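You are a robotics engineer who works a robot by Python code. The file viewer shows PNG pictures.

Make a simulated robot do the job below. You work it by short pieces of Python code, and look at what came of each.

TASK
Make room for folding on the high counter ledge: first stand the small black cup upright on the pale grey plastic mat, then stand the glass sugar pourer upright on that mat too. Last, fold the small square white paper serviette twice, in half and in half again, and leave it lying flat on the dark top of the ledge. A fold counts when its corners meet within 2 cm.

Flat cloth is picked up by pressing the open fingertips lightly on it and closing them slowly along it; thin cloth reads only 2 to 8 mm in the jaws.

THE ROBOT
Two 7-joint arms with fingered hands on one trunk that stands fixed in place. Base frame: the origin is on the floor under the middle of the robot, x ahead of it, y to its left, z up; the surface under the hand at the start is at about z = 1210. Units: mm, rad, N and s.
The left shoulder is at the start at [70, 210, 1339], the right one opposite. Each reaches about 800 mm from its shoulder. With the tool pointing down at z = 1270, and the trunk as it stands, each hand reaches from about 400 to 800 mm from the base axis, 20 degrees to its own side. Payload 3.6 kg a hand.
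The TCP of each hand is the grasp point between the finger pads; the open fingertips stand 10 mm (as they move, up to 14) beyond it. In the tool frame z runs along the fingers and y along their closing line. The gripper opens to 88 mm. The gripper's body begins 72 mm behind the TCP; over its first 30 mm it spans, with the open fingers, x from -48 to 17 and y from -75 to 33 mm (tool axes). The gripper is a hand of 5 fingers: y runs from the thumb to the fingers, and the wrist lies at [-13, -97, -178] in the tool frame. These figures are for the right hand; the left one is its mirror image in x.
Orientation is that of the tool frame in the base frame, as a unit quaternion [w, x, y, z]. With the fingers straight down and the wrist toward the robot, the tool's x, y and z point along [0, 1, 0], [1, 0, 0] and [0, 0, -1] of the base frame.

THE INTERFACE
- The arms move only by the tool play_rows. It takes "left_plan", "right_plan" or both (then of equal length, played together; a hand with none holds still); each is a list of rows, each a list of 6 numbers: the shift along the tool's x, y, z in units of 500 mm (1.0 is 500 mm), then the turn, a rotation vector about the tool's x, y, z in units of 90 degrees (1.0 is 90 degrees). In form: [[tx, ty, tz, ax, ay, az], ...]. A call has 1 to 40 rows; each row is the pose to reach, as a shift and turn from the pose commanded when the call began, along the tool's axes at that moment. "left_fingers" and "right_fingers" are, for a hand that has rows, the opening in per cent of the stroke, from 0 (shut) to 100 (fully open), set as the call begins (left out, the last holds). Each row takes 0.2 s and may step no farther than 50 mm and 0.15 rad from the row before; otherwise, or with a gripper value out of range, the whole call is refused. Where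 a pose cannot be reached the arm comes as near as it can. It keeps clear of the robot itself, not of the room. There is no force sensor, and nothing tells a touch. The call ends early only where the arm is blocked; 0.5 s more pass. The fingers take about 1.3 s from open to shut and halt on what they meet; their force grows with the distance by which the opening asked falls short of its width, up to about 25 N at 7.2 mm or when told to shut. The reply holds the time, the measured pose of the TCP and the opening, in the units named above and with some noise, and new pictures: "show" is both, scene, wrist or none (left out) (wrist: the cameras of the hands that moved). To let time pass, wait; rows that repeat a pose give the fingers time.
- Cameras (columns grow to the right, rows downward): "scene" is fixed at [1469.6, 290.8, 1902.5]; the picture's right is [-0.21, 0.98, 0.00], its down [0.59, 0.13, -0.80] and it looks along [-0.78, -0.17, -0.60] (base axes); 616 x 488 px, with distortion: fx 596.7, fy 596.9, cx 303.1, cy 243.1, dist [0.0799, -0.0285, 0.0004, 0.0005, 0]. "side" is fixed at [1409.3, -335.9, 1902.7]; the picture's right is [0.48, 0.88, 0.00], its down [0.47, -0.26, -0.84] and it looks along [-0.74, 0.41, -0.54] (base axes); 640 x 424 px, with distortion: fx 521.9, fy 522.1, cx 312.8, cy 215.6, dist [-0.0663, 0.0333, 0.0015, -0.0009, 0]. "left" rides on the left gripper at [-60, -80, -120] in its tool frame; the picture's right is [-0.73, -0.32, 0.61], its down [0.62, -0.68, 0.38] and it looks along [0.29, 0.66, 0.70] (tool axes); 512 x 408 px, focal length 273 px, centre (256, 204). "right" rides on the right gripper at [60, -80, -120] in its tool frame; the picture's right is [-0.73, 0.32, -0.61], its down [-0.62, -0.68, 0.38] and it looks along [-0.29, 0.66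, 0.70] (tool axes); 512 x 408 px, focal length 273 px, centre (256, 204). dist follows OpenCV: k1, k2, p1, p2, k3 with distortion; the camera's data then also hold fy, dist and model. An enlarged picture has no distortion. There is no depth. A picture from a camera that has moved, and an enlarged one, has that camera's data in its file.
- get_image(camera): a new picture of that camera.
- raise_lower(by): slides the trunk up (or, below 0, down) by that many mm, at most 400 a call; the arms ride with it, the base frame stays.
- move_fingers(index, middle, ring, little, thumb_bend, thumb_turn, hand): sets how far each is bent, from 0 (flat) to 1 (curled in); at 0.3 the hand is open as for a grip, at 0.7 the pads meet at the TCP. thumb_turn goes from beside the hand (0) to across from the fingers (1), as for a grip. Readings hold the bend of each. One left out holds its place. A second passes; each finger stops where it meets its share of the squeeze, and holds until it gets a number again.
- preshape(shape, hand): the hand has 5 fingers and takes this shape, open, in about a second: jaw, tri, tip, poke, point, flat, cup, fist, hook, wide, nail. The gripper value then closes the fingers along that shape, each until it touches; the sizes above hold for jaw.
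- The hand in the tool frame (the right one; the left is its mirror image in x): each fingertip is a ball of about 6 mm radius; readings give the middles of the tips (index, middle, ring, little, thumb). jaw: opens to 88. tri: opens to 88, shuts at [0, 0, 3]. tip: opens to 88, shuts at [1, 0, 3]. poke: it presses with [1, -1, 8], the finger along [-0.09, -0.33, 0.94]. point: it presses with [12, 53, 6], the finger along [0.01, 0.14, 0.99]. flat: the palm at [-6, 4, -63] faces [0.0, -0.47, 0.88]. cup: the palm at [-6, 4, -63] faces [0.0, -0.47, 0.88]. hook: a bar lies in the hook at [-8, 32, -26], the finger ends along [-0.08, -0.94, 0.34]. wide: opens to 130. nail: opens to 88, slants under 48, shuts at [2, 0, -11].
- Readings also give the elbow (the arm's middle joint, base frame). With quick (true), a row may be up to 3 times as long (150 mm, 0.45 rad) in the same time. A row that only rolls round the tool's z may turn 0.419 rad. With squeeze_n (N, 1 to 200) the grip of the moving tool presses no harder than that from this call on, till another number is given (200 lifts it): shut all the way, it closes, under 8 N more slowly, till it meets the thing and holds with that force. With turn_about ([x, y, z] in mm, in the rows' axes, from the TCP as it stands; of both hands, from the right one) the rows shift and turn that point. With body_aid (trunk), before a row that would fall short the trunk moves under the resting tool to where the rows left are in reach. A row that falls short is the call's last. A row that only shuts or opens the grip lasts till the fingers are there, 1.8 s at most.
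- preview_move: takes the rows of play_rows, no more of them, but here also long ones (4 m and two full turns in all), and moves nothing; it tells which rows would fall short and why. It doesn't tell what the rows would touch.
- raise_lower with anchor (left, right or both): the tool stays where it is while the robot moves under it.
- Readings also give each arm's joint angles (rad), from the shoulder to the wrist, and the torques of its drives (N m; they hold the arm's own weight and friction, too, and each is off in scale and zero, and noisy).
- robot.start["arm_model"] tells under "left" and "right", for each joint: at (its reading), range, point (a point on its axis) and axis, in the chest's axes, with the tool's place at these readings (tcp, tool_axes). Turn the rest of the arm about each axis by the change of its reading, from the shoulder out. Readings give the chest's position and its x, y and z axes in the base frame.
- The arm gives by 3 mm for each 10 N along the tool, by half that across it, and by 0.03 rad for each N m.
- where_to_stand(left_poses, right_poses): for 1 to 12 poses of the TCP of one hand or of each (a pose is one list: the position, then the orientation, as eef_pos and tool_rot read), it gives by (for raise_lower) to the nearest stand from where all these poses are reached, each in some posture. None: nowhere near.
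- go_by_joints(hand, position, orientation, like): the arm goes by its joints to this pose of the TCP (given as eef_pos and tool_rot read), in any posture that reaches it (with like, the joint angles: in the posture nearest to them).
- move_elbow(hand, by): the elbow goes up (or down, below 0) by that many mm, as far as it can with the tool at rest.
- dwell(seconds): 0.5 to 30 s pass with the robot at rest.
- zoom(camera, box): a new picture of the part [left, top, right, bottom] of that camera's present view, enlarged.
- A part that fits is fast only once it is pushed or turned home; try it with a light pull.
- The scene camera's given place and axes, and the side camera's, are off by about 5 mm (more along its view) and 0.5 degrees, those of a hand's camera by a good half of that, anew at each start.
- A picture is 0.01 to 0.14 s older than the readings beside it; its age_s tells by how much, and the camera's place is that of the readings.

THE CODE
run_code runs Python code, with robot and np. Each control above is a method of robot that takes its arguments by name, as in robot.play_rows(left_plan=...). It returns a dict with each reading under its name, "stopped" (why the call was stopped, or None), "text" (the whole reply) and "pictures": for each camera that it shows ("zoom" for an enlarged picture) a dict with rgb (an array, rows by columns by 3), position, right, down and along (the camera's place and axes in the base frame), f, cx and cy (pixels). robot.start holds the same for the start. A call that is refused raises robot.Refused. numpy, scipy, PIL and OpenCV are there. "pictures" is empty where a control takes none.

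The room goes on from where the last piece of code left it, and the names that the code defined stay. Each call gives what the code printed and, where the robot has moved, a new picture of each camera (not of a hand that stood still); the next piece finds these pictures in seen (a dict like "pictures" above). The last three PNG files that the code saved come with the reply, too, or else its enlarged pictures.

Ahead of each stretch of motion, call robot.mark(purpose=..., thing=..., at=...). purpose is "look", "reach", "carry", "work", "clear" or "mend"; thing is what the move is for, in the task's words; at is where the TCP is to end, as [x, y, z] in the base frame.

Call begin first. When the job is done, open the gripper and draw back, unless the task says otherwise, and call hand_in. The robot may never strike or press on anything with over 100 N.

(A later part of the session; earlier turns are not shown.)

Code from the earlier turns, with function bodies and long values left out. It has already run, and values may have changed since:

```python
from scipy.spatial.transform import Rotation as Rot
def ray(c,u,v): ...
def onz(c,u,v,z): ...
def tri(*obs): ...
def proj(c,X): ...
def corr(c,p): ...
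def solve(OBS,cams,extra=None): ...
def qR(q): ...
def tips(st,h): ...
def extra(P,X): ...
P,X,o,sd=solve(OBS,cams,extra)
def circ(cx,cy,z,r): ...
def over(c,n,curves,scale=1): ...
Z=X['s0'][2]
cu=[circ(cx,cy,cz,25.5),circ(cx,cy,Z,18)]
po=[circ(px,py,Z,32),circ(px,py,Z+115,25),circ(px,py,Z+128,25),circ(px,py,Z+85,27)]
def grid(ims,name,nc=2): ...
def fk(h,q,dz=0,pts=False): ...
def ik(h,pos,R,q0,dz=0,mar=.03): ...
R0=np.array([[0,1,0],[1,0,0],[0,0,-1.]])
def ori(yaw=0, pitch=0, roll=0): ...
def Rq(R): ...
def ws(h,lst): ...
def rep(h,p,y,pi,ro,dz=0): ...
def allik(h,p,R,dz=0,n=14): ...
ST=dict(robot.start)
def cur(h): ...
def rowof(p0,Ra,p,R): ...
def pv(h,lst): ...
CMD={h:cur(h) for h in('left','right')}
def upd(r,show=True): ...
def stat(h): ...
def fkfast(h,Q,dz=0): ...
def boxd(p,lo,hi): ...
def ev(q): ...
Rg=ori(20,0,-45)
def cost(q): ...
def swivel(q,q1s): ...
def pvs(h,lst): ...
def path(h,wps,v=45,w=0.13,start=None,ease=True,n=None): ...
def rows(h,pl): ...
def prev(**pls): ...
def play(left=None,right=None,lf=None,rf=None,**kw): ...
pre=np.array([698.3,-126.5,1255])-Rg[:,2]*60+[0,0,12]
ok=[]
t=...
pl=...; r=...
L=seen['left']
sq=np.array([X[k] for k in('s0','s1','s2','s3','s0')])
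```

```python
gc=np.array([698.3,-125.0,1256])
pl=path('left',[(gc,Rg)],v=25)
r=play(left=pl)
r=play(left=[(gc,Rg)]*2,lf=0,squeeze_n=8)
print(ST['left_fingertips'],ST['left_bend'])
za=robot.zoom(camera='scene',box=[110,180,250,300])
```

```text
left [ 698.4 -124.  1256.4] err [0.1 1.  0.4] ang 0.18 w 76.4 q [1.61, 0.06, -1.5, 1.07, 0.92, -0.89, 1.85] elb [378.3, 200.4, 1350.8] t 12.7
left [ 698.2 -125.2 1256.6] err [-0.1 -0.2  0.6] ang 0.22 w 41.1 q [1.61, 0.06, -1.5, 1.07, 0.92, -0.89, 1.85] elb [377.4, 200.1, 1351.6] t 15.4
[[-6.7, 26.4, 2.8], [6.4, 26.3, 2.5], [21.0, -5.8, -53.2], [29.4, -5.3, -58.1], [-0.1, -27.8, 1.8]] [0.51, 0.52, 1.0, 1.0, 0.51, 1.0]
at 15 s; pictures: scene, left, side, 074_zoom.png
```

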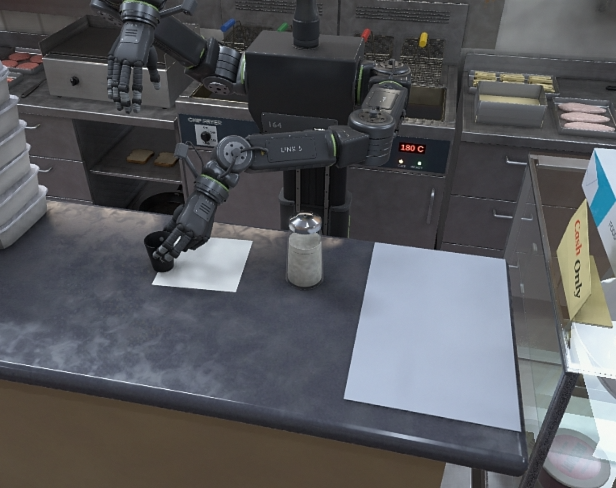

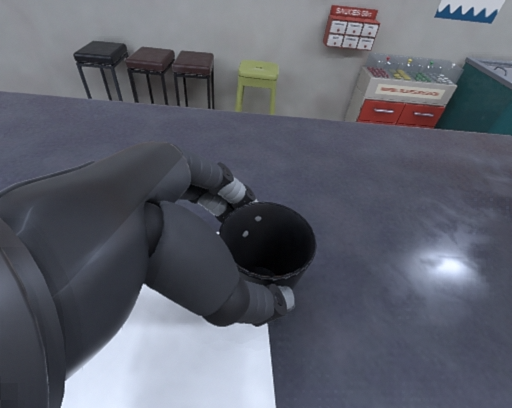

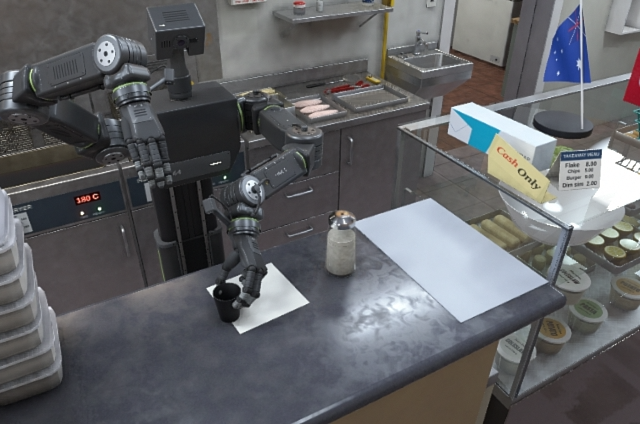

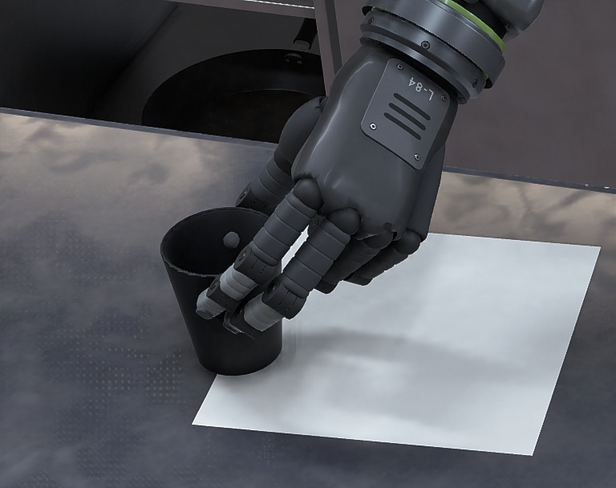

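```python
Rm=ori(55,0,-45)
pl=path('left',[([698,-122,1310],Rg),([702,-10,1425],ori(27,0,-45)),([735,180,1430],ori(42,0,-45)),([778,325,1340],Rm),([780,330,1275],Rm)],v=42)
t=prev(left=pl);print(len(pl),t)
if t.startswith('every'):
    robot.mark(purpose='carry',thing='small black cup',at=[780,330,1259])
    r=play(left=pl)
    za=robot.zoom(camera='scene',box=[370,240,490,360])['pictures']['zoom']
    zb=robot.zoom(camera='side',box=[400,190,520,290])['pictures']['zoom']
```

```text
18 every row is in reach
left [ 781.7  330.2 1274. ] err [ 1.7  0.2 -1. ] ang 0.3 w 40.6 q [1.61, 0.68, -1.41, 0.97, 0.97, -0.9, 1.66] elb [327.2, 378.4, 1350.7] t 20.2
at 20 s; pictures: scene, left, side, 078_zoom.png, 079_zoom.png
```

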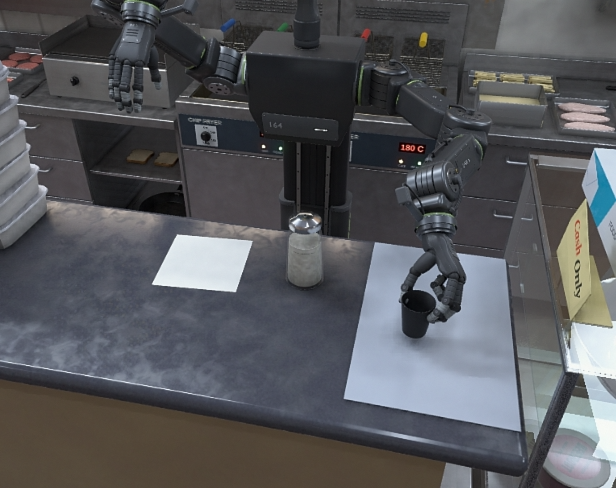

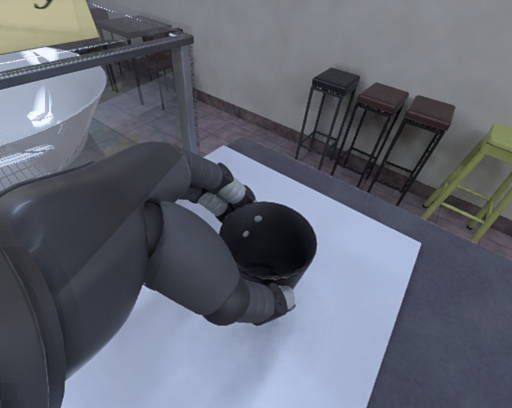

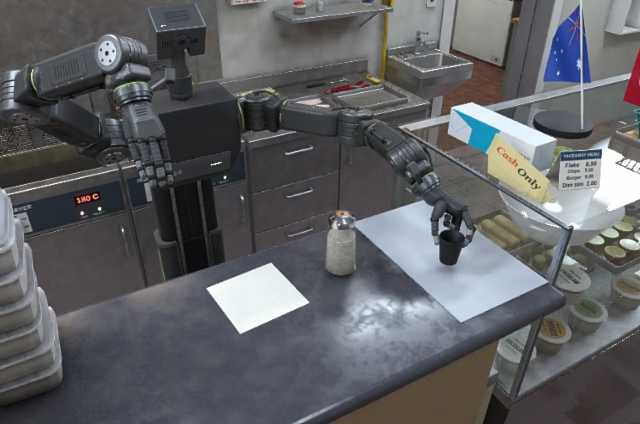

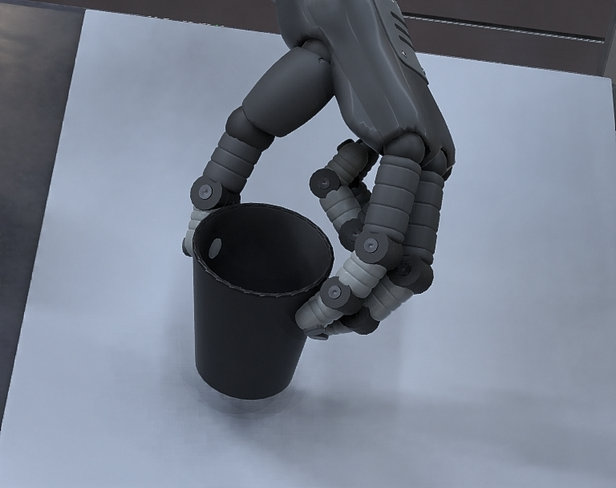

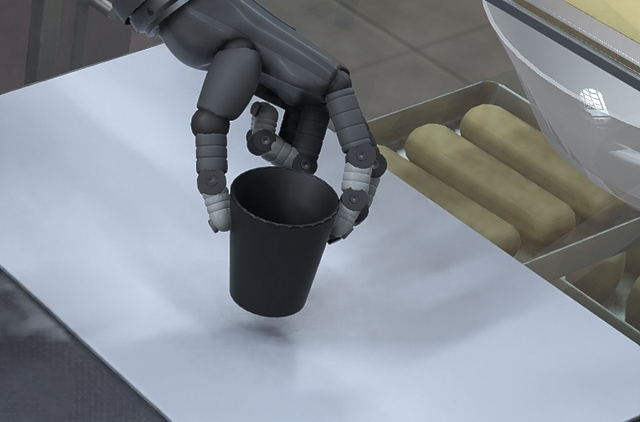

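```python
pc=np.array([780,330,1259.0])
r=play(left=[([780,330,1267],Rm),([780,330,1261.5],Rm),(pc,Rm)])
robot.mark(purpose='clear',thing='small black cup',at=[750,325,1320])
r=play(left=[(pc,Rm)]*2,lf=90)
Rp=ori(40,0,-45)
gp=np.array([675.4,130.5,1303])
prep=gp-Rp[:,2]*90+[0,0,10]
print(prep)
robot.mark(purpose='reach',thing='glass sugar pourer',at=gp.tolist())
pl=path('left',[(pc-Rm[:,2]*55+[0,0,10],Rm),([690,270,1370],ori(47,0,-45)),(prep,Rp)],v=40)
t=prev(left=pl);print(len(pl),t)
if t.startswith('every'):
    r=play(left=pl,lf=100)
    r=upd(robot.preshape(shape='jaw',hand='left'))
    L=robot.get_image(camera='left')['pictures']['left']
    grid([over(L,None,po,2)],'o.png',1)
```

```text
left [ 780.3  330.5 1260.2] err [0.3 0.5 1.2] ang 0.27 w 40.7 q [1.59, 0.69, -1.44, 0.98, 0.96, -0.86, 1.7] elb [327.7, 384.7, 1345.7] t 21.1
left [ 781.4  330.9 1258.8] err [ 1.4  0.9 -0.2] ang 0.27 w 80.5 q [1.59, 0.69, -1.44, 0.98, 0.96, -0.86, 1.7] elb [323.7, 383.1, 1344.9] t 22.9
[ 634.5  179.3 1376.6]
10 every row is in reach
left [ 634.1  178.9 1377.1] err [-0.4 -0.4  0.5] ang 0.56 w 87.6 q [1.79, 0.85, -1.36, 1.74, 1.05, -1.27, 1.9] elb [287.1, 421.7, 1391.1] t 25.5
at 26 s; pictures: scene, left, side, o.png
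```

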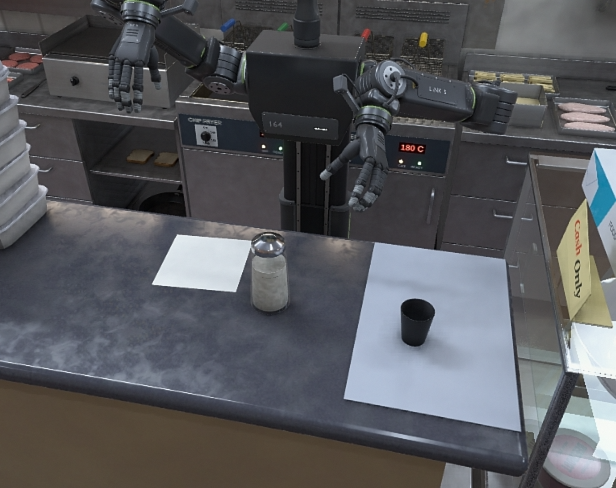

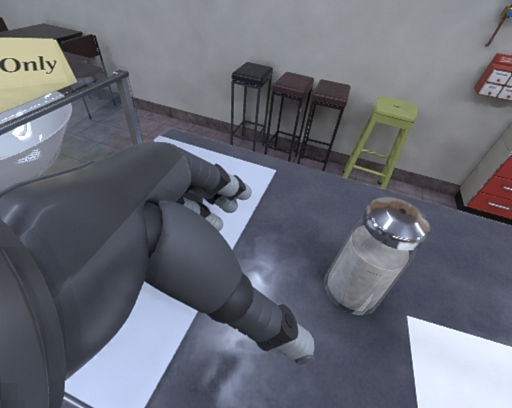

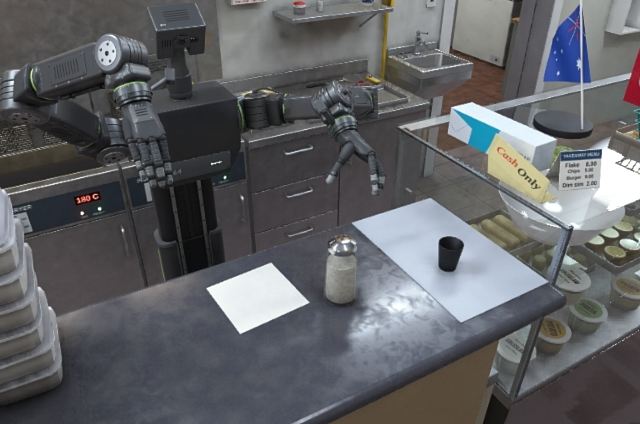

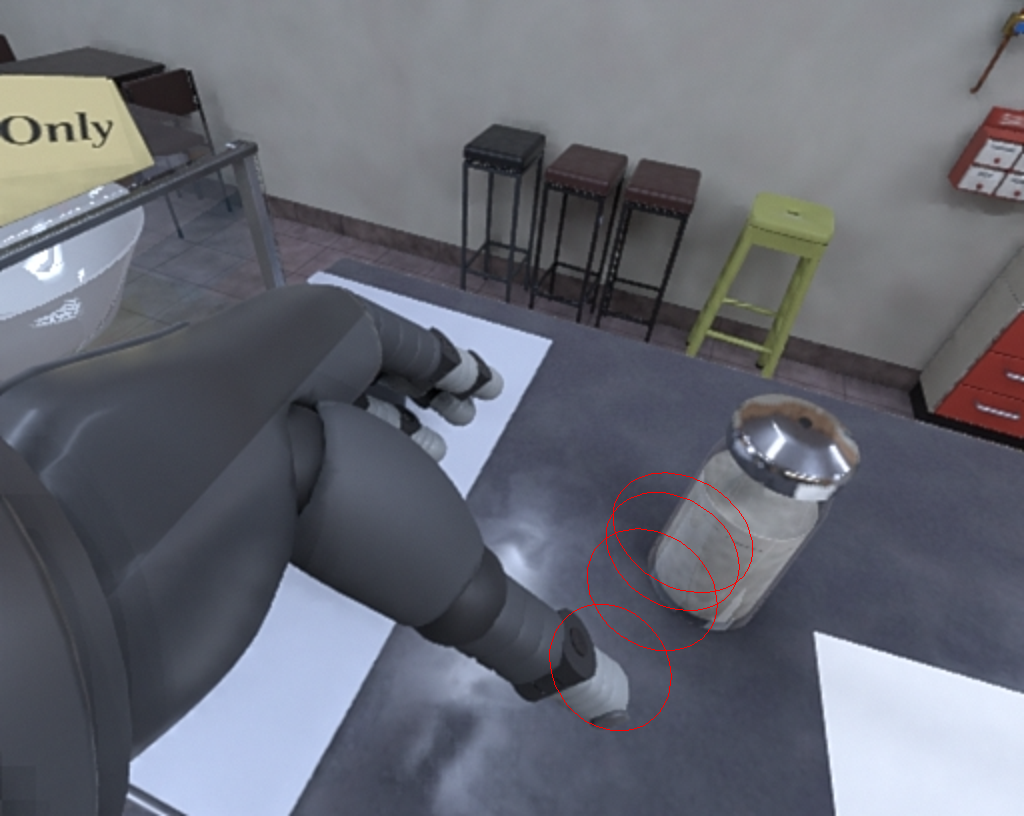

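```python
C2=robot.zoom(camera='scene',box=[210,220,330,320])['pictures']['zoom']
D2=robot.zoom(camera='side',box=[290,220,400,315])['pictures']['zoom']
H2=robot.zoom(camera='left',box=[300,180,480,330])['pictures']['zoom']
```

```text
at 26 s; pictures: 088_zoom.png, 089_zoom.png, 090_zoom.png
```

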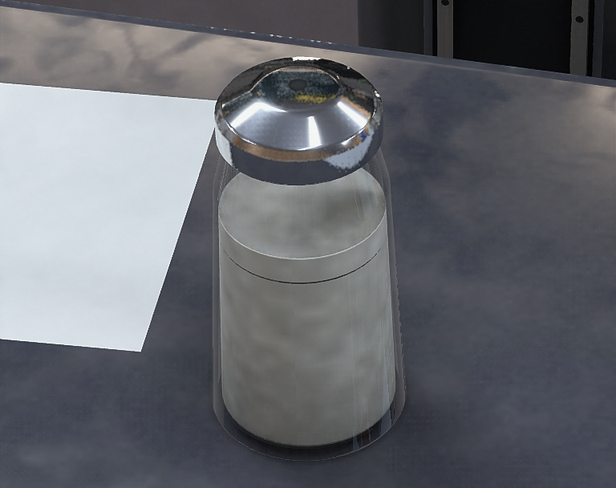

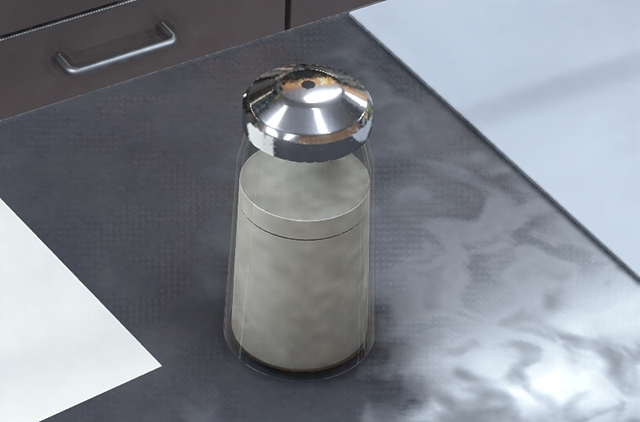

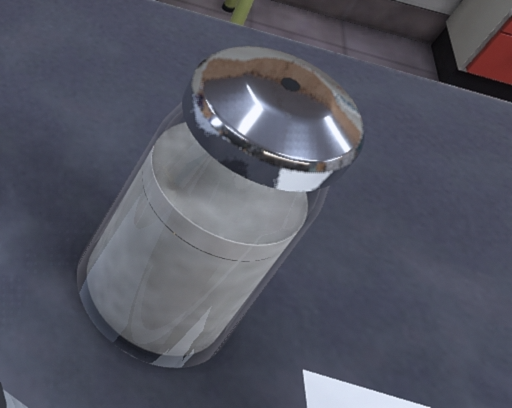

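```python
def cS(c):return corr(c,P['scene'])
def cD(c):return corr(c,P['side'])
print(tri((cS(C2),298,84),(cD(D2),308,85)),tri((cS(C2),298,84),(cD(D2),308,85),(H2,290.5,84.5)))
print('s2',onz(cS(C2),141,351,1213.3),onz(cD(D2),162,366,1213.3),onz(H2,303,370,1213.3))
hp=tri((cS(C2),298,84),(cD(D2),308,85),(H2,290.5,84.5))[0]
Rp=ori(40,0,-45);gp=np.array([hp[0],hp[1],1303])
prep=gp-Rp[:,2]*60+[0,0,8]
pl=path('left',[(prep,Rp),(gp,Rp)],v=30);print(prev(left=pl),np.array([p for p,_ in pl]))
```

```text
(array([ 747.6,   86. , 1346.9]), [0.2, 0.2]) (array([ 747.7,   87.1, 1346.6]), [1.2, 1.0, 2.1])
s2 [ 738.7   22.3 1213.3] [ 738.9   21.9 1213.3] [ 737.7   26.  1213.3]
every row is in reach [[ 648.3  171.2 1376.1]
 [ 670.7  157.4 1373.1]
 [ 692.1  142.9 1367.3]
 [ 711.9  127.5 1358.6]
 [ 728.5  111.5 1345.7]
 [ 739.9   98.5 1325.6]
 [ 745.7   90.5 1309.9]
 [ 747.7   87.1 1303. ]]
at 26 s; pictures: scene, side
```

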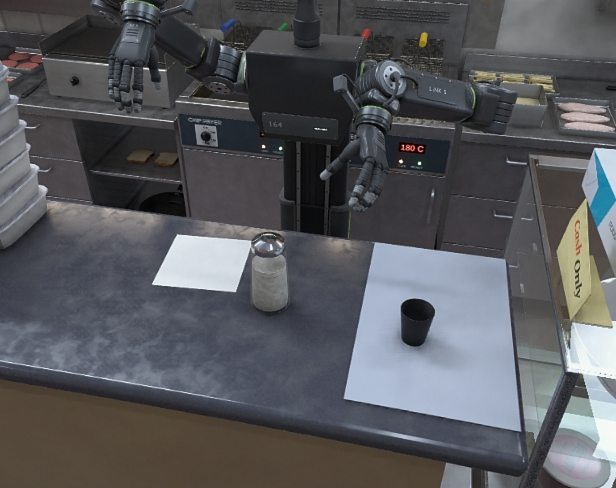

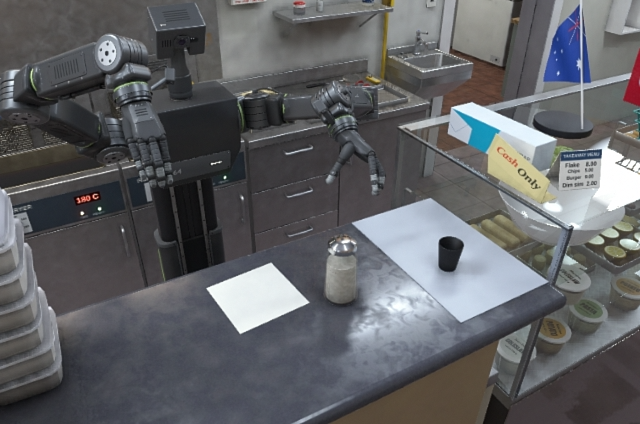

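```python
gp=np.array([747.7,86.8,1303])+np.array([.643,-.766,0])*3
prep=gp-Rp[:,2]*60+[0,0,8]
robot.mark(purpose='reach',thing='glass sugar pourer',at=gp.tolist())
pl=path('left',[(prep,Rp)],v=35,ease=False)
r=play(left=pl)
px,py=747.7,86.8
po=[circ(px,py,Z,32),circ(px,py,Z+113,26.5),circ(px,py,Z+124,26.5),circ(px,py,Z+85,27)]
L=robot.get_image(camera='left')['pictures']['left']
grid([over(L,None,po,2)],'o.png',1)
```

```text
left [ 722.   115.7 1354.2] err [-0.4 -1.3  0.8] ang 0.16 w 87.7 q [1.75, 0.53, -1.4, 1.32, 0.98, -1.14, 1.85] elb [343.4, 339.2, 1390.4] t 27.9
at 28 s; pictures: scene, left, side, o.png
```

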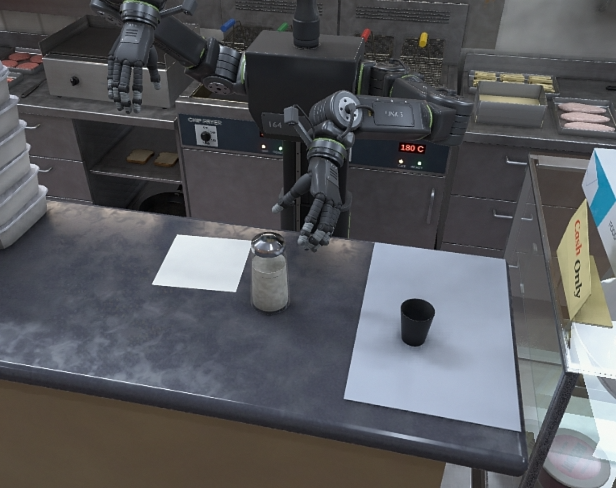

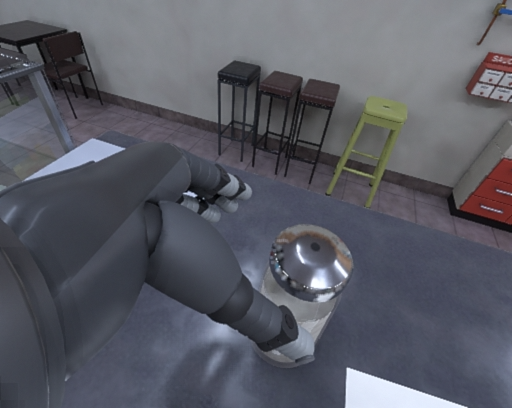

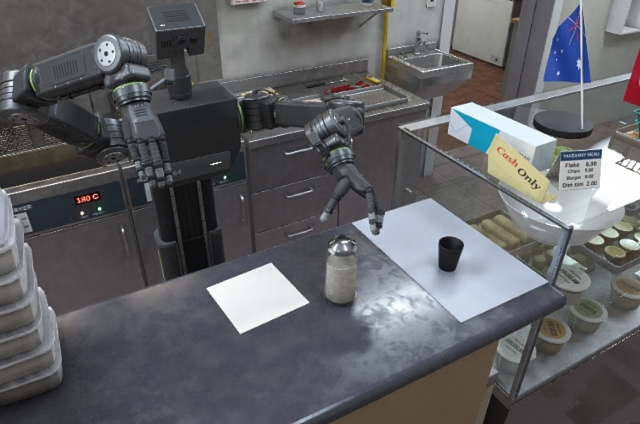

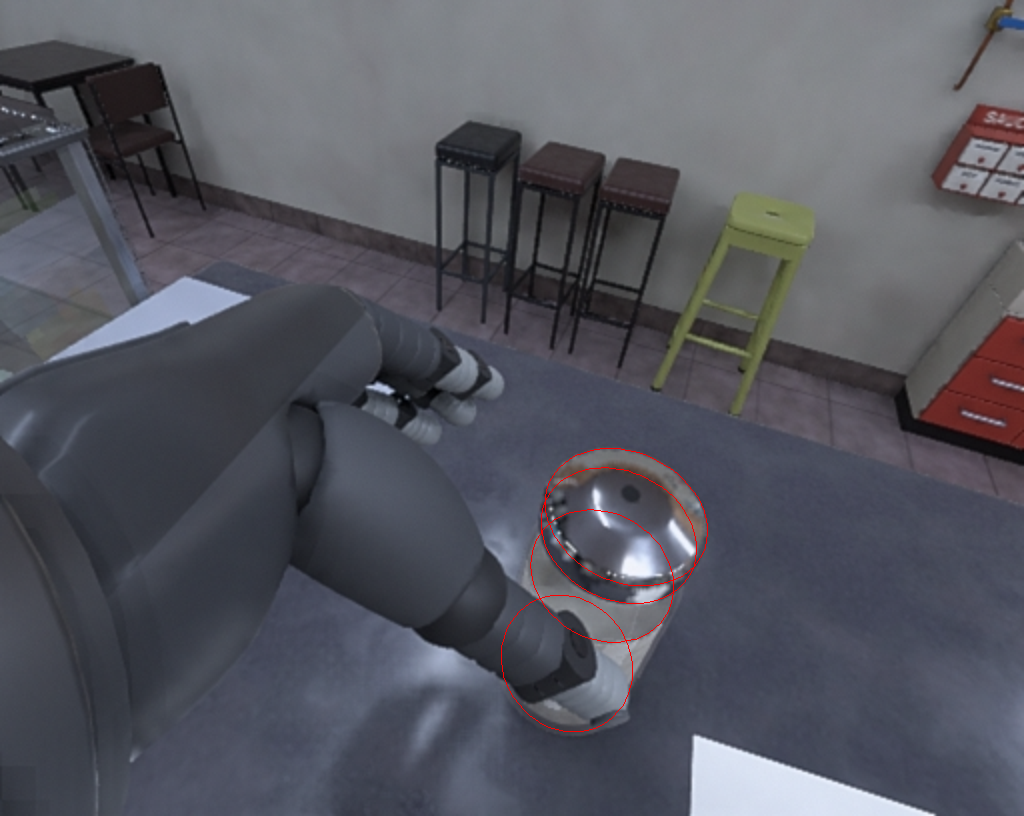

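```python
pl=path('left',[(gp,Rp)],v=25)
r=play(left=pl)
r=play(left=[(gp,Rp)]*2,lf=0,squeeze_n=20)
print(ST['left_fingertips'],ST['left_bend'])
za=robot.zoom(camera='scene',box=[200,195,350,320]);zb=robot.zoom(camera='side',box=[280,200,420,320])
```

```text
left [ 750.5   83.8 1303. ] err [ 0.9 -0.7  0. ] ang 0.19 w 87.7 q [1.68, 0.41, -1.46, 1.19, 0.91, -1.04, 1.9] elb [360.1, 303.9, 1369.6] t 29.9
left [ 750.8   84.1 1302.5] err [ 1.2 -0.4 -0.5] ang 0.16 w 47.2 q [1.68, 0.41, -1.46, 1.19, 0.91, -1.04, 1.9] elb [360.1, 303.9, 1369.6] t 32.8
[[-5.3, 31.2, 2.9], [8.9, 32.3, 2.4], [23.0, 31.3, -0.1], [35.8, 28.1, -9.7], [0.0, -31.5, 2.5]] [0.47, 0.45, 0.48, 0.52, 0.51, 1.0]
at 33 s; pictures: scene, left, side, 098_zoom.png, 099_zoom.png
```

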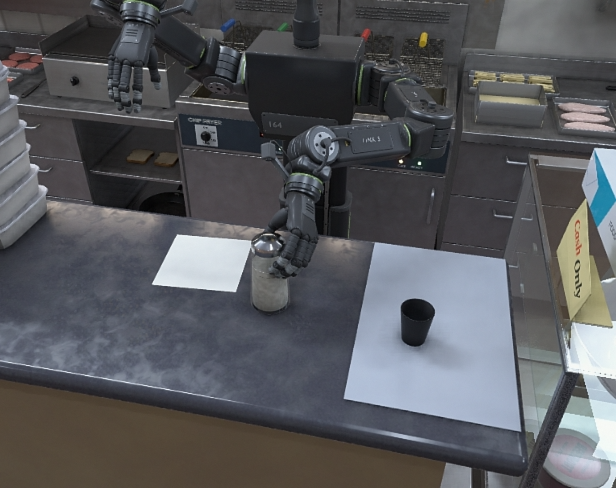

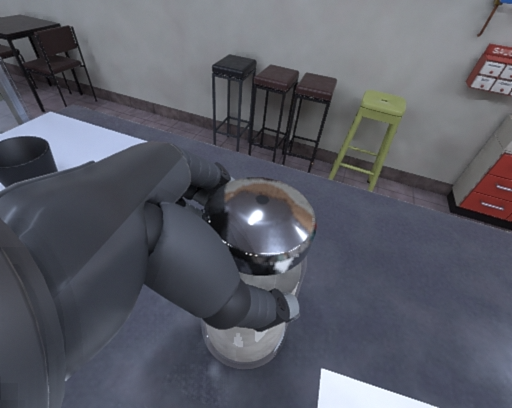

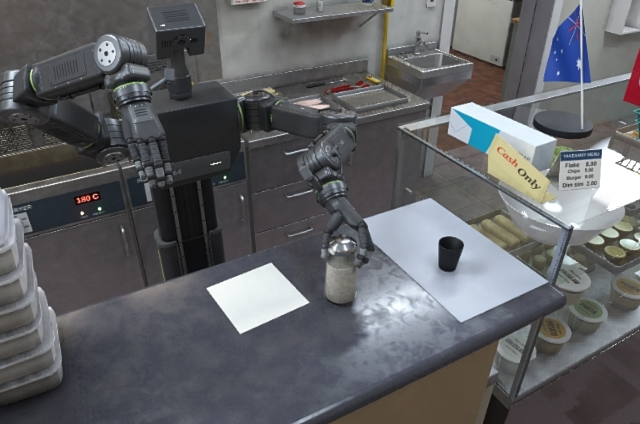

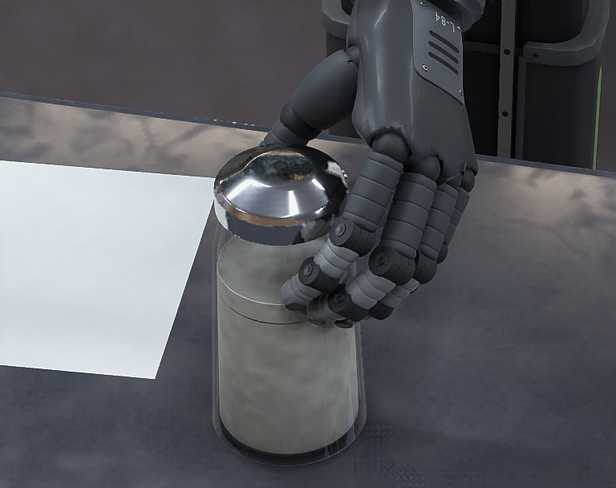

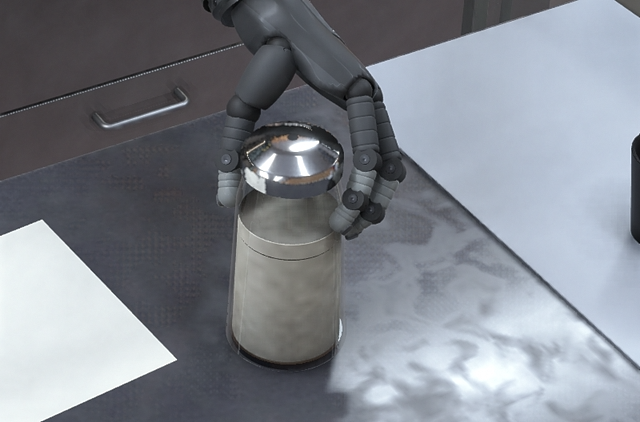

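```python
Rq2=ori(50,0,-45);pp_=np.array([665,345,1305.4])
robot.mark(purpose='carry',thing='glass sugar pourer',at=pp_.tolist())
pl=path('left',[(gp+[0,2,25],Rp),([705,200,1355],ori(45,0,-45)),([667,338,1340],Rq2),(pp_+[0,0,13],Rq2)],v=30)
t=prev(left=pl);print(len(pl),t)
if t.startswith('every'):
    r=play(left=pl)
    print(ST['left_fingertips'])
    za=robot.zoom(camera='scene',box=[360,190,510,320])['pictures']['zoom'];zb=robot.zoom(camera='side',box=[350,150,490,270])['pictures']['zoom']
    p_,R_=cur('left');c_=p_-np.array([.766,-.643,0])*3;zb_=p_[2]-(1302.5-Z)
    po=[circ(c_[0],c_[1],zb_,32),circ(c_[0],c_[1],zb_+113,26.5),circ(c_[0],c_[1],zb_+85,27)]
    grid([over(za,'scene',po),over(zb,'side',po)],'o.png')
```

```text
13 every row is in reach
left [ 663.5  345.5 1319.2] err [-1.5  0.5  0.8] ang 0.14 w 46.7 q [1.7, 1.09, -1.42, 1.59, 1.04, -1.05, 1.74] elb [236.8, 468.5, 1357.9] t 36.8
[[-5.3, 31.2, 2.9], [8.9, 32.3, 2.4], [23.0, 31.3, -0.1], [35.8, 28.1, -9.7], [0.8, -31.7, 1.4]]
at 37 s; pictures: scene, left, side, o.png
```

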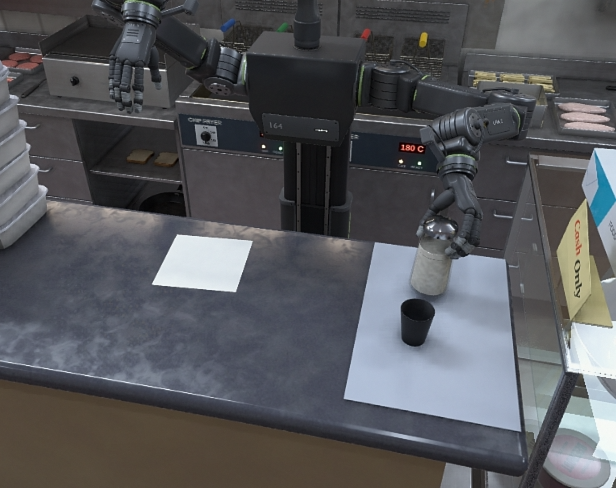

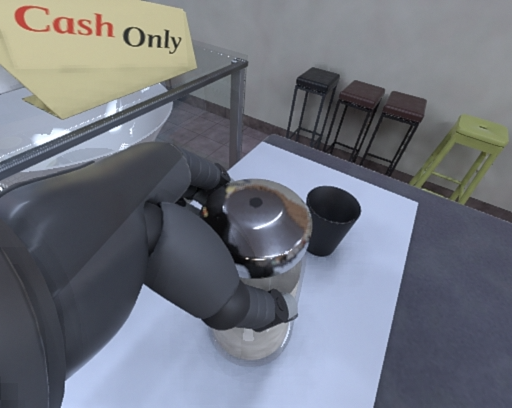

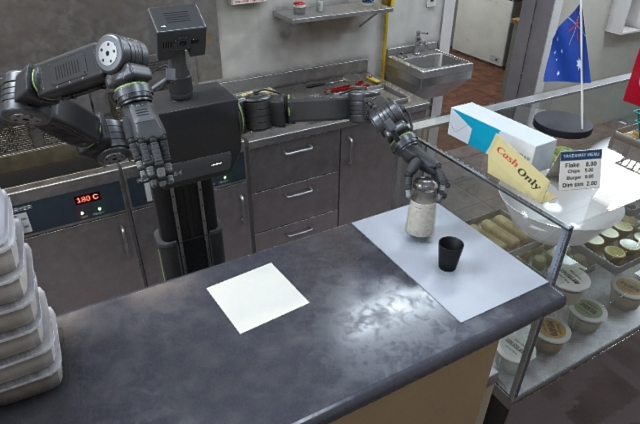

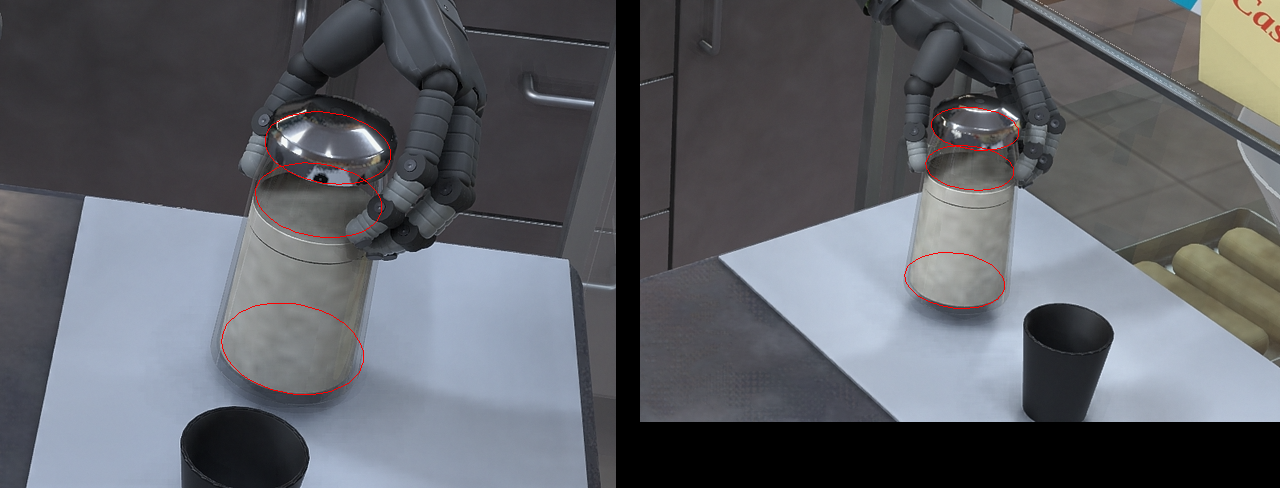

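```python
Rl=Rot.from_rotvec(np.radians([1.2,4.2,0])).as_matrix()@Rq2
Rh=Rot.from_rotvec(np.radians([.8,2.8,0])).as_matrix()@Rq2
pp_=np.array([667,345,1305.5])
r=play(left=[([666,345,1315],Rh),([667,345,1310],Rl),([667,345,1307],Rl),(pp_,Rl)])
za=robot.zoom(camera='scene',box=[360,190,510,320])['pictures']['zoom'];zb=robot.zoom(camera='side',box=[350,150,490,270])['pictures']['zoom']
p_,R_=cur('left');c_=p_-np.array([.766,-.643,0])*3;zb_=1215.7
po=[circ(c_[0],c_[1],zb_,32),circ(c_[0],c_[1],zb_+113,26.5),circ(c_[0],c_[1],zb_+85,27)]
grid([over(za,'scene',po),over(zb,'side',po)],'o.png')
```

```text
left [ 666.5  345.  1307.2] err [-0.5  0.   1.7] ang 0.24 w 46.6 q [1.7, 1.05, -1.43, 1.54, 1.08, -1.1, 1.7] elb [243.5, 462.6, 1361.0] t 38.0
at 38 s; pictures: scene, left, side, o.png
```

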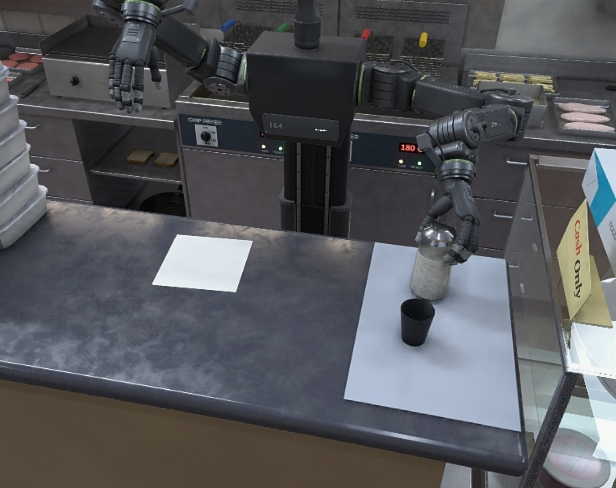

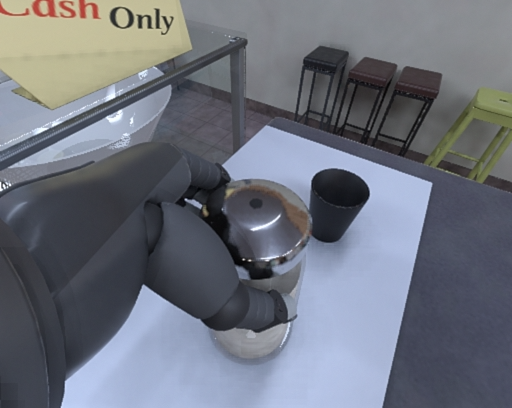

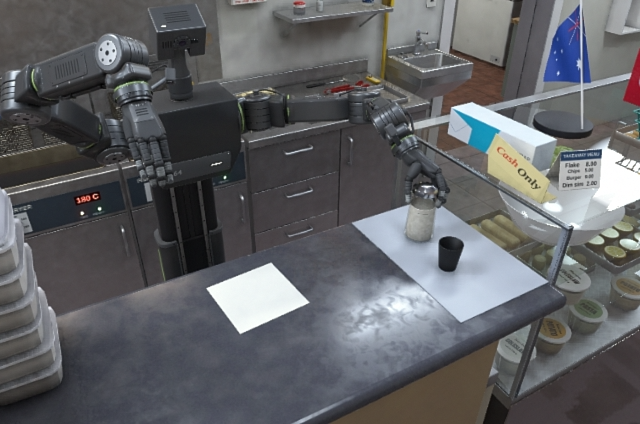

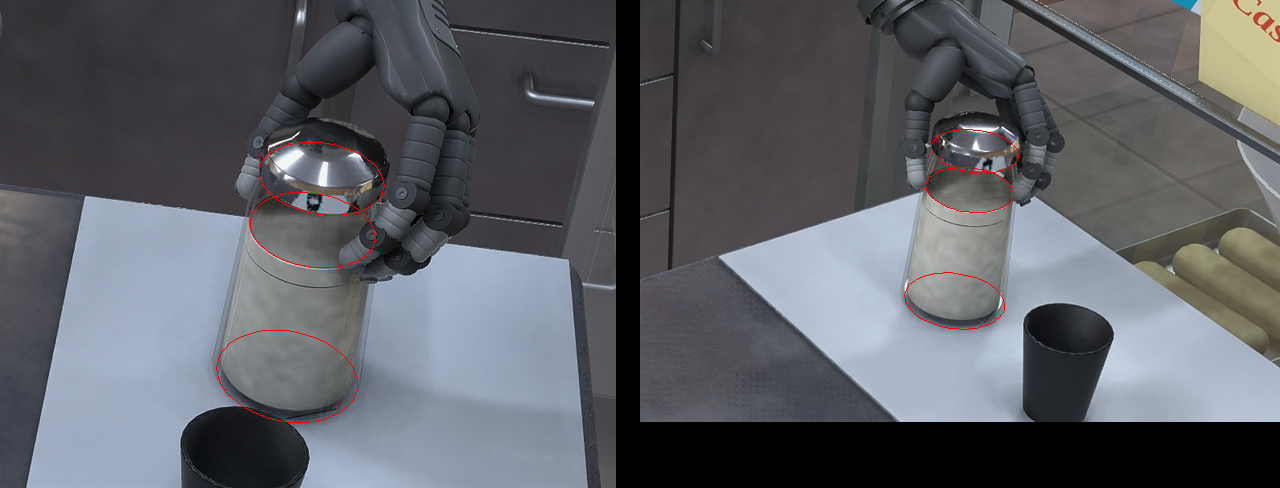

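```python
pp_=np.array([667,345,1304.3])
r=play(left=[(pp_,Rl)])
robot.mark(purpose='clear',thing='glass sugar pourer',at=[615,380,1385])
r=play(left=[(pp_,Rl)]*2,lf=100)
pl=path('left',[(pp_-Rl[:,2]*50+[0,0,10],Rl),([615,350,1400],ori(42,0,-42))],v=40,ease=False)
t=prev(left=pl);print(len(pl),t,np.array([p for p,_ in pl]))
if t.startswith('every'): r=play(left=pl)
YAW=4.9;u=np.array([np.cos(np.radians(YAW)),np.sin(np.radians(YAW)),0]);v=np.array([-u[1],u[0],0])
gL=X['s2']-24*u-14*v;gR=X['s3']-24*u+14*v;gL[2]=gR[2]=1222
for ro in(12,18):
    Ls=[([640,200,1400],ori(20,0,-30)),(gL+[0,0,40],ori(YAW,0,-ro)),(gL,ori(YAW,0,-ro)),(gL-45*u+[0,0,50],ori(YAW,25,-ro)),(gL-95*u+[0,0,10],ori(YAW,55,-ro))]
    Rs=[([640,-150,1350],ori(0,0,10)),(gR+[0,0,40],ori(YAW,0,ro)),(gR,ori(YAW,0,ro)),(gR-45*u+[0,0,50],ori(YAW,25,ro)),(gR-95*u+[0,0,10],ori(YAW,55,ro))]
    print(robot.preview_move(left_plan=rows('left',Ls),right_plan=rows('right',Rs))['text'])
```

```text
left [ 666.1  345.1 1306.7] err [-0.9  0.1  2.4] ang 0.32 w 46.6 q [1.7, 1.05, -1.43, 1.54, 1.07, -1.1, 1.7] elb [245.7, 461.0, 1359.8] t 38.7
left [ 667.2  344.  1304.9] err [ 0.2 -1.   0.6] ang 0.24 w 81.6 q [1.7, 1.05, -1.43, 1.54, 1.07, -1.1, 1.7] elb [244.9, 462.8, 1361.1] t 40.9
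3 every row is in reach [[ 651.7  364.  1334.9]
 [ 633.1  365.  1369.2]
 [ 615.   350.  1400. ]]
left [ 611.8  349.7 1398.2] err [-3.2 -0.3 -1.8] ang 0.25 w 81.6 q [1.84, 1.15, -1.33, 1.61, 1.28, -1.22, 1.46] elb [215.7, 477.9, 1383.9] t 42.2
right hand would fall short: row 5 (row 5: joint 5 at its end (1 is at the shoulder); short by 31.0 mm and 0.262 rad; another posture of the arm reaches the last pose; with body_aid the robot looks for a place from which the rows are in reach)
left fingertips at the last pose, as now bent (base frame): [[650.0, -6.0, 1272.0], [654.0, 9.0, 1270.0], [652.0, 23.0, 1271.0], [638.0, 38.0, 1275.0], [593.0, -5.0, 1190.0]]
right fingertips at the last pose, as now bent (base frame): [[658.0, -116.0, 1272.0], [663.0, -129.0, 1271.0], [664.0, -144.0, 1271.0], [654.0, -161.0, 1276.0], [602.0, -126.0, 1191.0]]
every row is in reach
left fingertips at the last pose, as now bent (base frame): [[650.0, -6.0, 1272.0], [655.0, 8.0, 1269.0], [654.0, 23.0, 1270.0], [642.0, 39.0, 1274.0], [593.0, -5.0, 1190.0]]
right fingertips at the last pose, as now bent (base frame): [[657.0, -116.0, 1272.0], [663.0, -129.0, 1270.0], [666.0, -143.0, 1269.0], [657.0, -161.0, 1274.0], [602.0, -126.0, 1191.0]]
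at 42 s; pictures: scene, left, side
```

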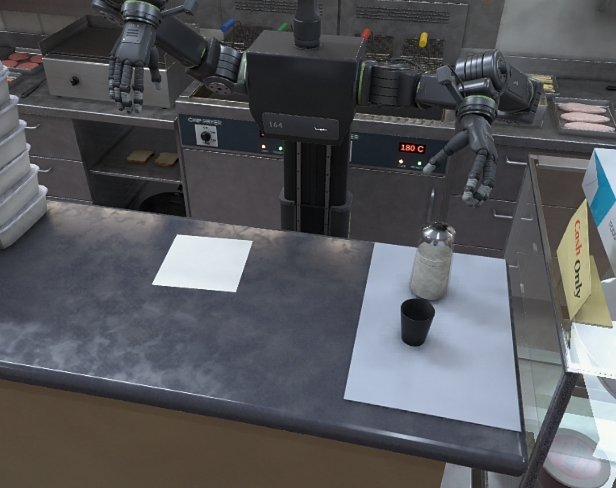

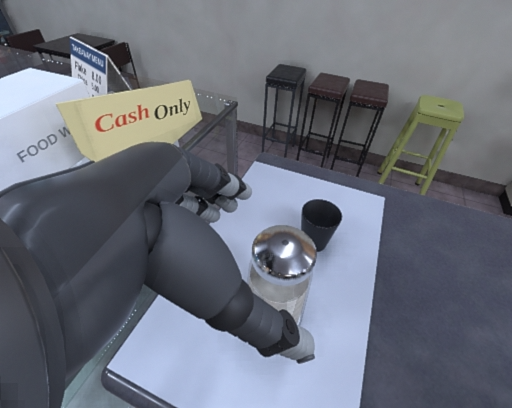

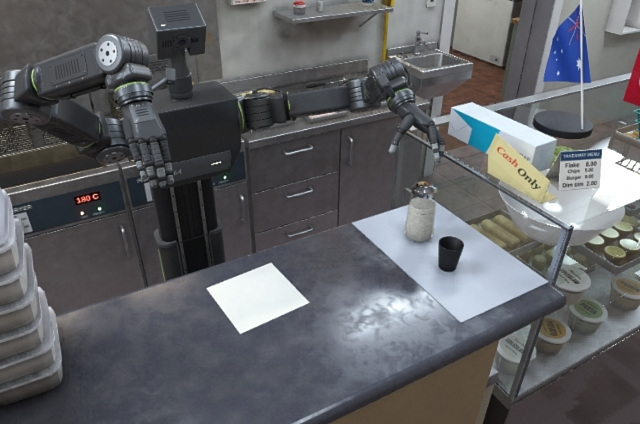

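```python
RO=18;RL=ori(YAW,0,-RO);RR=ori(YAW,0,RO)
robot.mark(purpose='reach',thing='white paper serviette',at=gR.tolist())
upd(robot.preshape(shape='tip',hand='left'));upd(robot.preshape(shape='tip',hand='right'))
CMD['right']=(cur('right')[0],R0.copy())
Lp=path('left',[([640,190,1385],ori(22,0,-30)),(gL+[0,0,20],RL)],v=42)
Rp_=path('right',[([650,-150,1370],ori(2,0,10)),(gR+[0,0,20],RR)],v=42,n=len(Lp))
t=prev(left=Lp,right=Rp_);print(len(Lp),t)
if t.startswith('every'):
    r=play(left=Lp,right=Rp_,lf=32,rf=32,squeeze_n=200)
    for h in('left','right'):print(ST[h+'_fingertips'],ST[h+'_bend'],'\n',tips(ST,h),ST[h+'_joint torques'])
    za=robot.zoom(camera='scene',box=[130,205,270,315])['pictures']['zoom'];zb=robot.zoom(camera='side',box=[190,245,330,345])['pictures']['zoom']
```

```text
12 every row is in reach
left [ 713.     5.  1243.2] err [-2.9 -1.1  1.2] ang 0.16 w 28.6 q [1.7, 0.19, -1.57, 0.94, 1.33, -1.03, 1.01] elb [372.8, 241.7, 1383.5] t 48.3
right [ 727.5 -116.9 1242.2] err [ 1.3 -2.   0.2] ang 0.37 w 25.1 q [1.82, 0.38, -1.85, 0.89, -1.28, 0.86, -2.64] elb [354.5, -298.8, 1404.3] t 48.3
[[0.0, 20.2, 3.0], [7.8, -3.3, -39.2], [21.0, -5.6, -46.3], [30.0, -6.8, -52.4], [-0.1, -22.0, 3.1]] [0.57, 0.93, 0.95, 0.96, 0.58, 1.0] 
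 [[ 733.2    5.8 1240.4]
 [ 708.    24.2 1278. ]
 [ 704.5   38.7 1280.7]
 [ 702.5   49.1 1283.7]
 [ 691.2    2.1 1240.3]] [17.6, 0.07, 4.28, 0.4, -0.31, 0.3, 0.06]
[[-1.0, 19.6, 3.6], [-7.1, -2.6, -39.1], [-20.9, -6.0, -46.2], [-31.5, -7.4, -52.5], [0.4, -20.5, 2.2]] [0.56, 0.93, 0.95, 0.96, 0.59, 1.0] 
 [[ 747.  -115.2 1238.4]
 [ 726.5 -135.8 1277.3]
 [ 724.4 -151.3 1279.8]
 [ 724.  -163.4 1282.5]
 [ 707.  -117.5 1240.3]] [16.04, -0.67, 4.31, -1.98, -0.05, -0.46, -0.08]
at 48 s; pictures: scene, right, left, side, 121_zoom.png, 122_zoom.png
```

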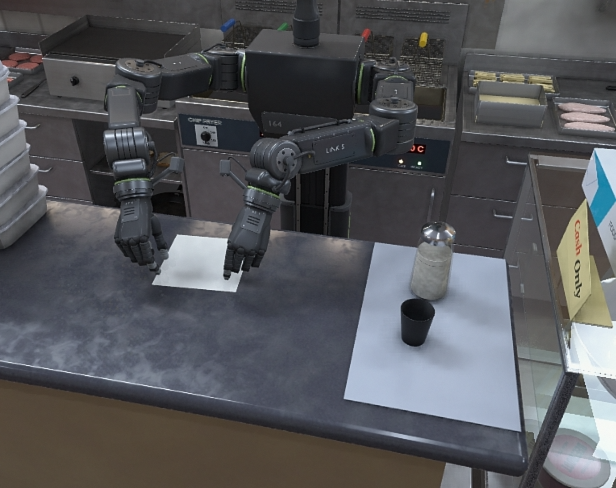

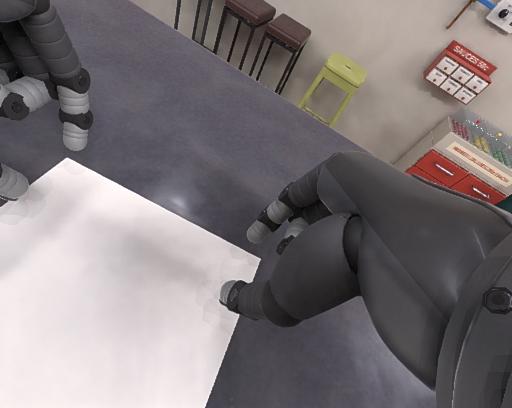

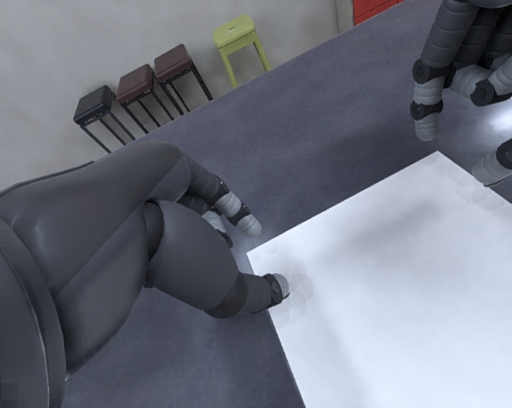

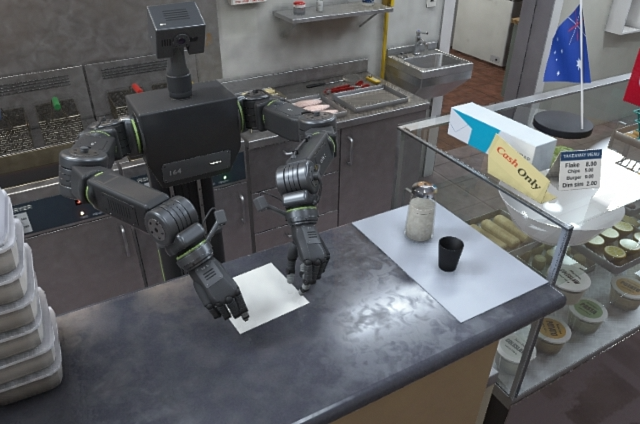

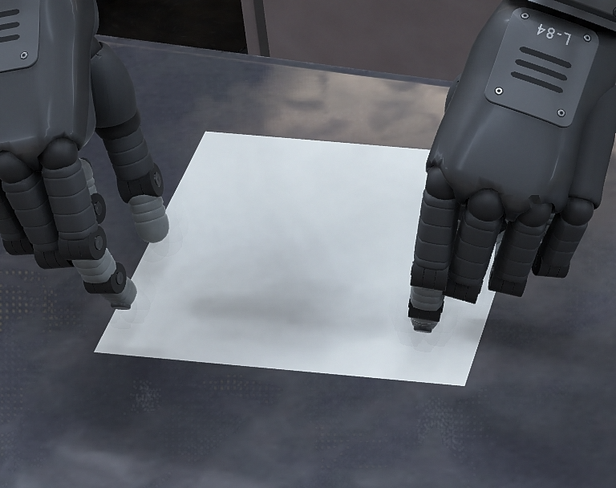

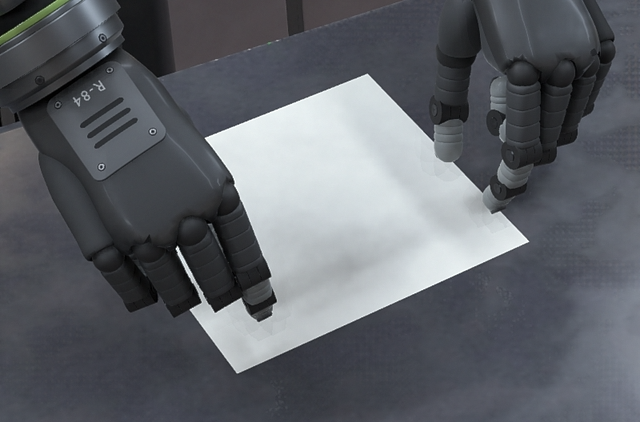

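```python
def avg(n=8):
    rs=[robot.get_image(camera='scene') for _ in range(n)]
    return rs
g=robot.get_image(camera='left');print([k for k in g.keys()]);print(g['text'][:300])
zl1=robot.zoom(camera='left',box=[215,200,315,310])['pictures']['zoom'];zl2=robot.zoom(camera='left',box=[390,100,500,200])['pictures']['zoom']
zr1=robot.zoom(camera='right',box=[200,210,300,320])['pictures']['zoom'];zr2=robot.zoom(camera='right',box=[0,110,110,210])['pictures']['zoom']
sq=np.array([X[k] for k in('s0','s1','s2','s3','s0')])
def ball(c,p,r=6):
    d=p-np.array(c['position']);d/=np.linalg.norm(d);a=np.cross(d,[0,0,1]);a/=np.linalg.norm(a);b=np.cross(d,a);t=np.linspace(0,2*np.pi,30)
    return p+r*(np.outer(np.cos(t),a)+np.outer(np.sin(t),b))
TP=[tips(ST,h)[i] for h in('left','right') for i in(0,4)]
def seg(a,b,n=30):return a+np.outer(np.linspace(0,1,n),b-a)
edges=[seg(sq[i],sq[i+1]) for i in(1,2,3)]
grid([over(c,n,edges+[ball(c,p) for p in TP]) for c,n in((zl1,None),(zl2,None),(zr1,None),(zr2,None),(za,'scene'),(zb,'side'))],'o.png')
```

```text
['stopped', 'text', 'taken', 'pictures']
taken
at 48 s; pictures: o.png
```

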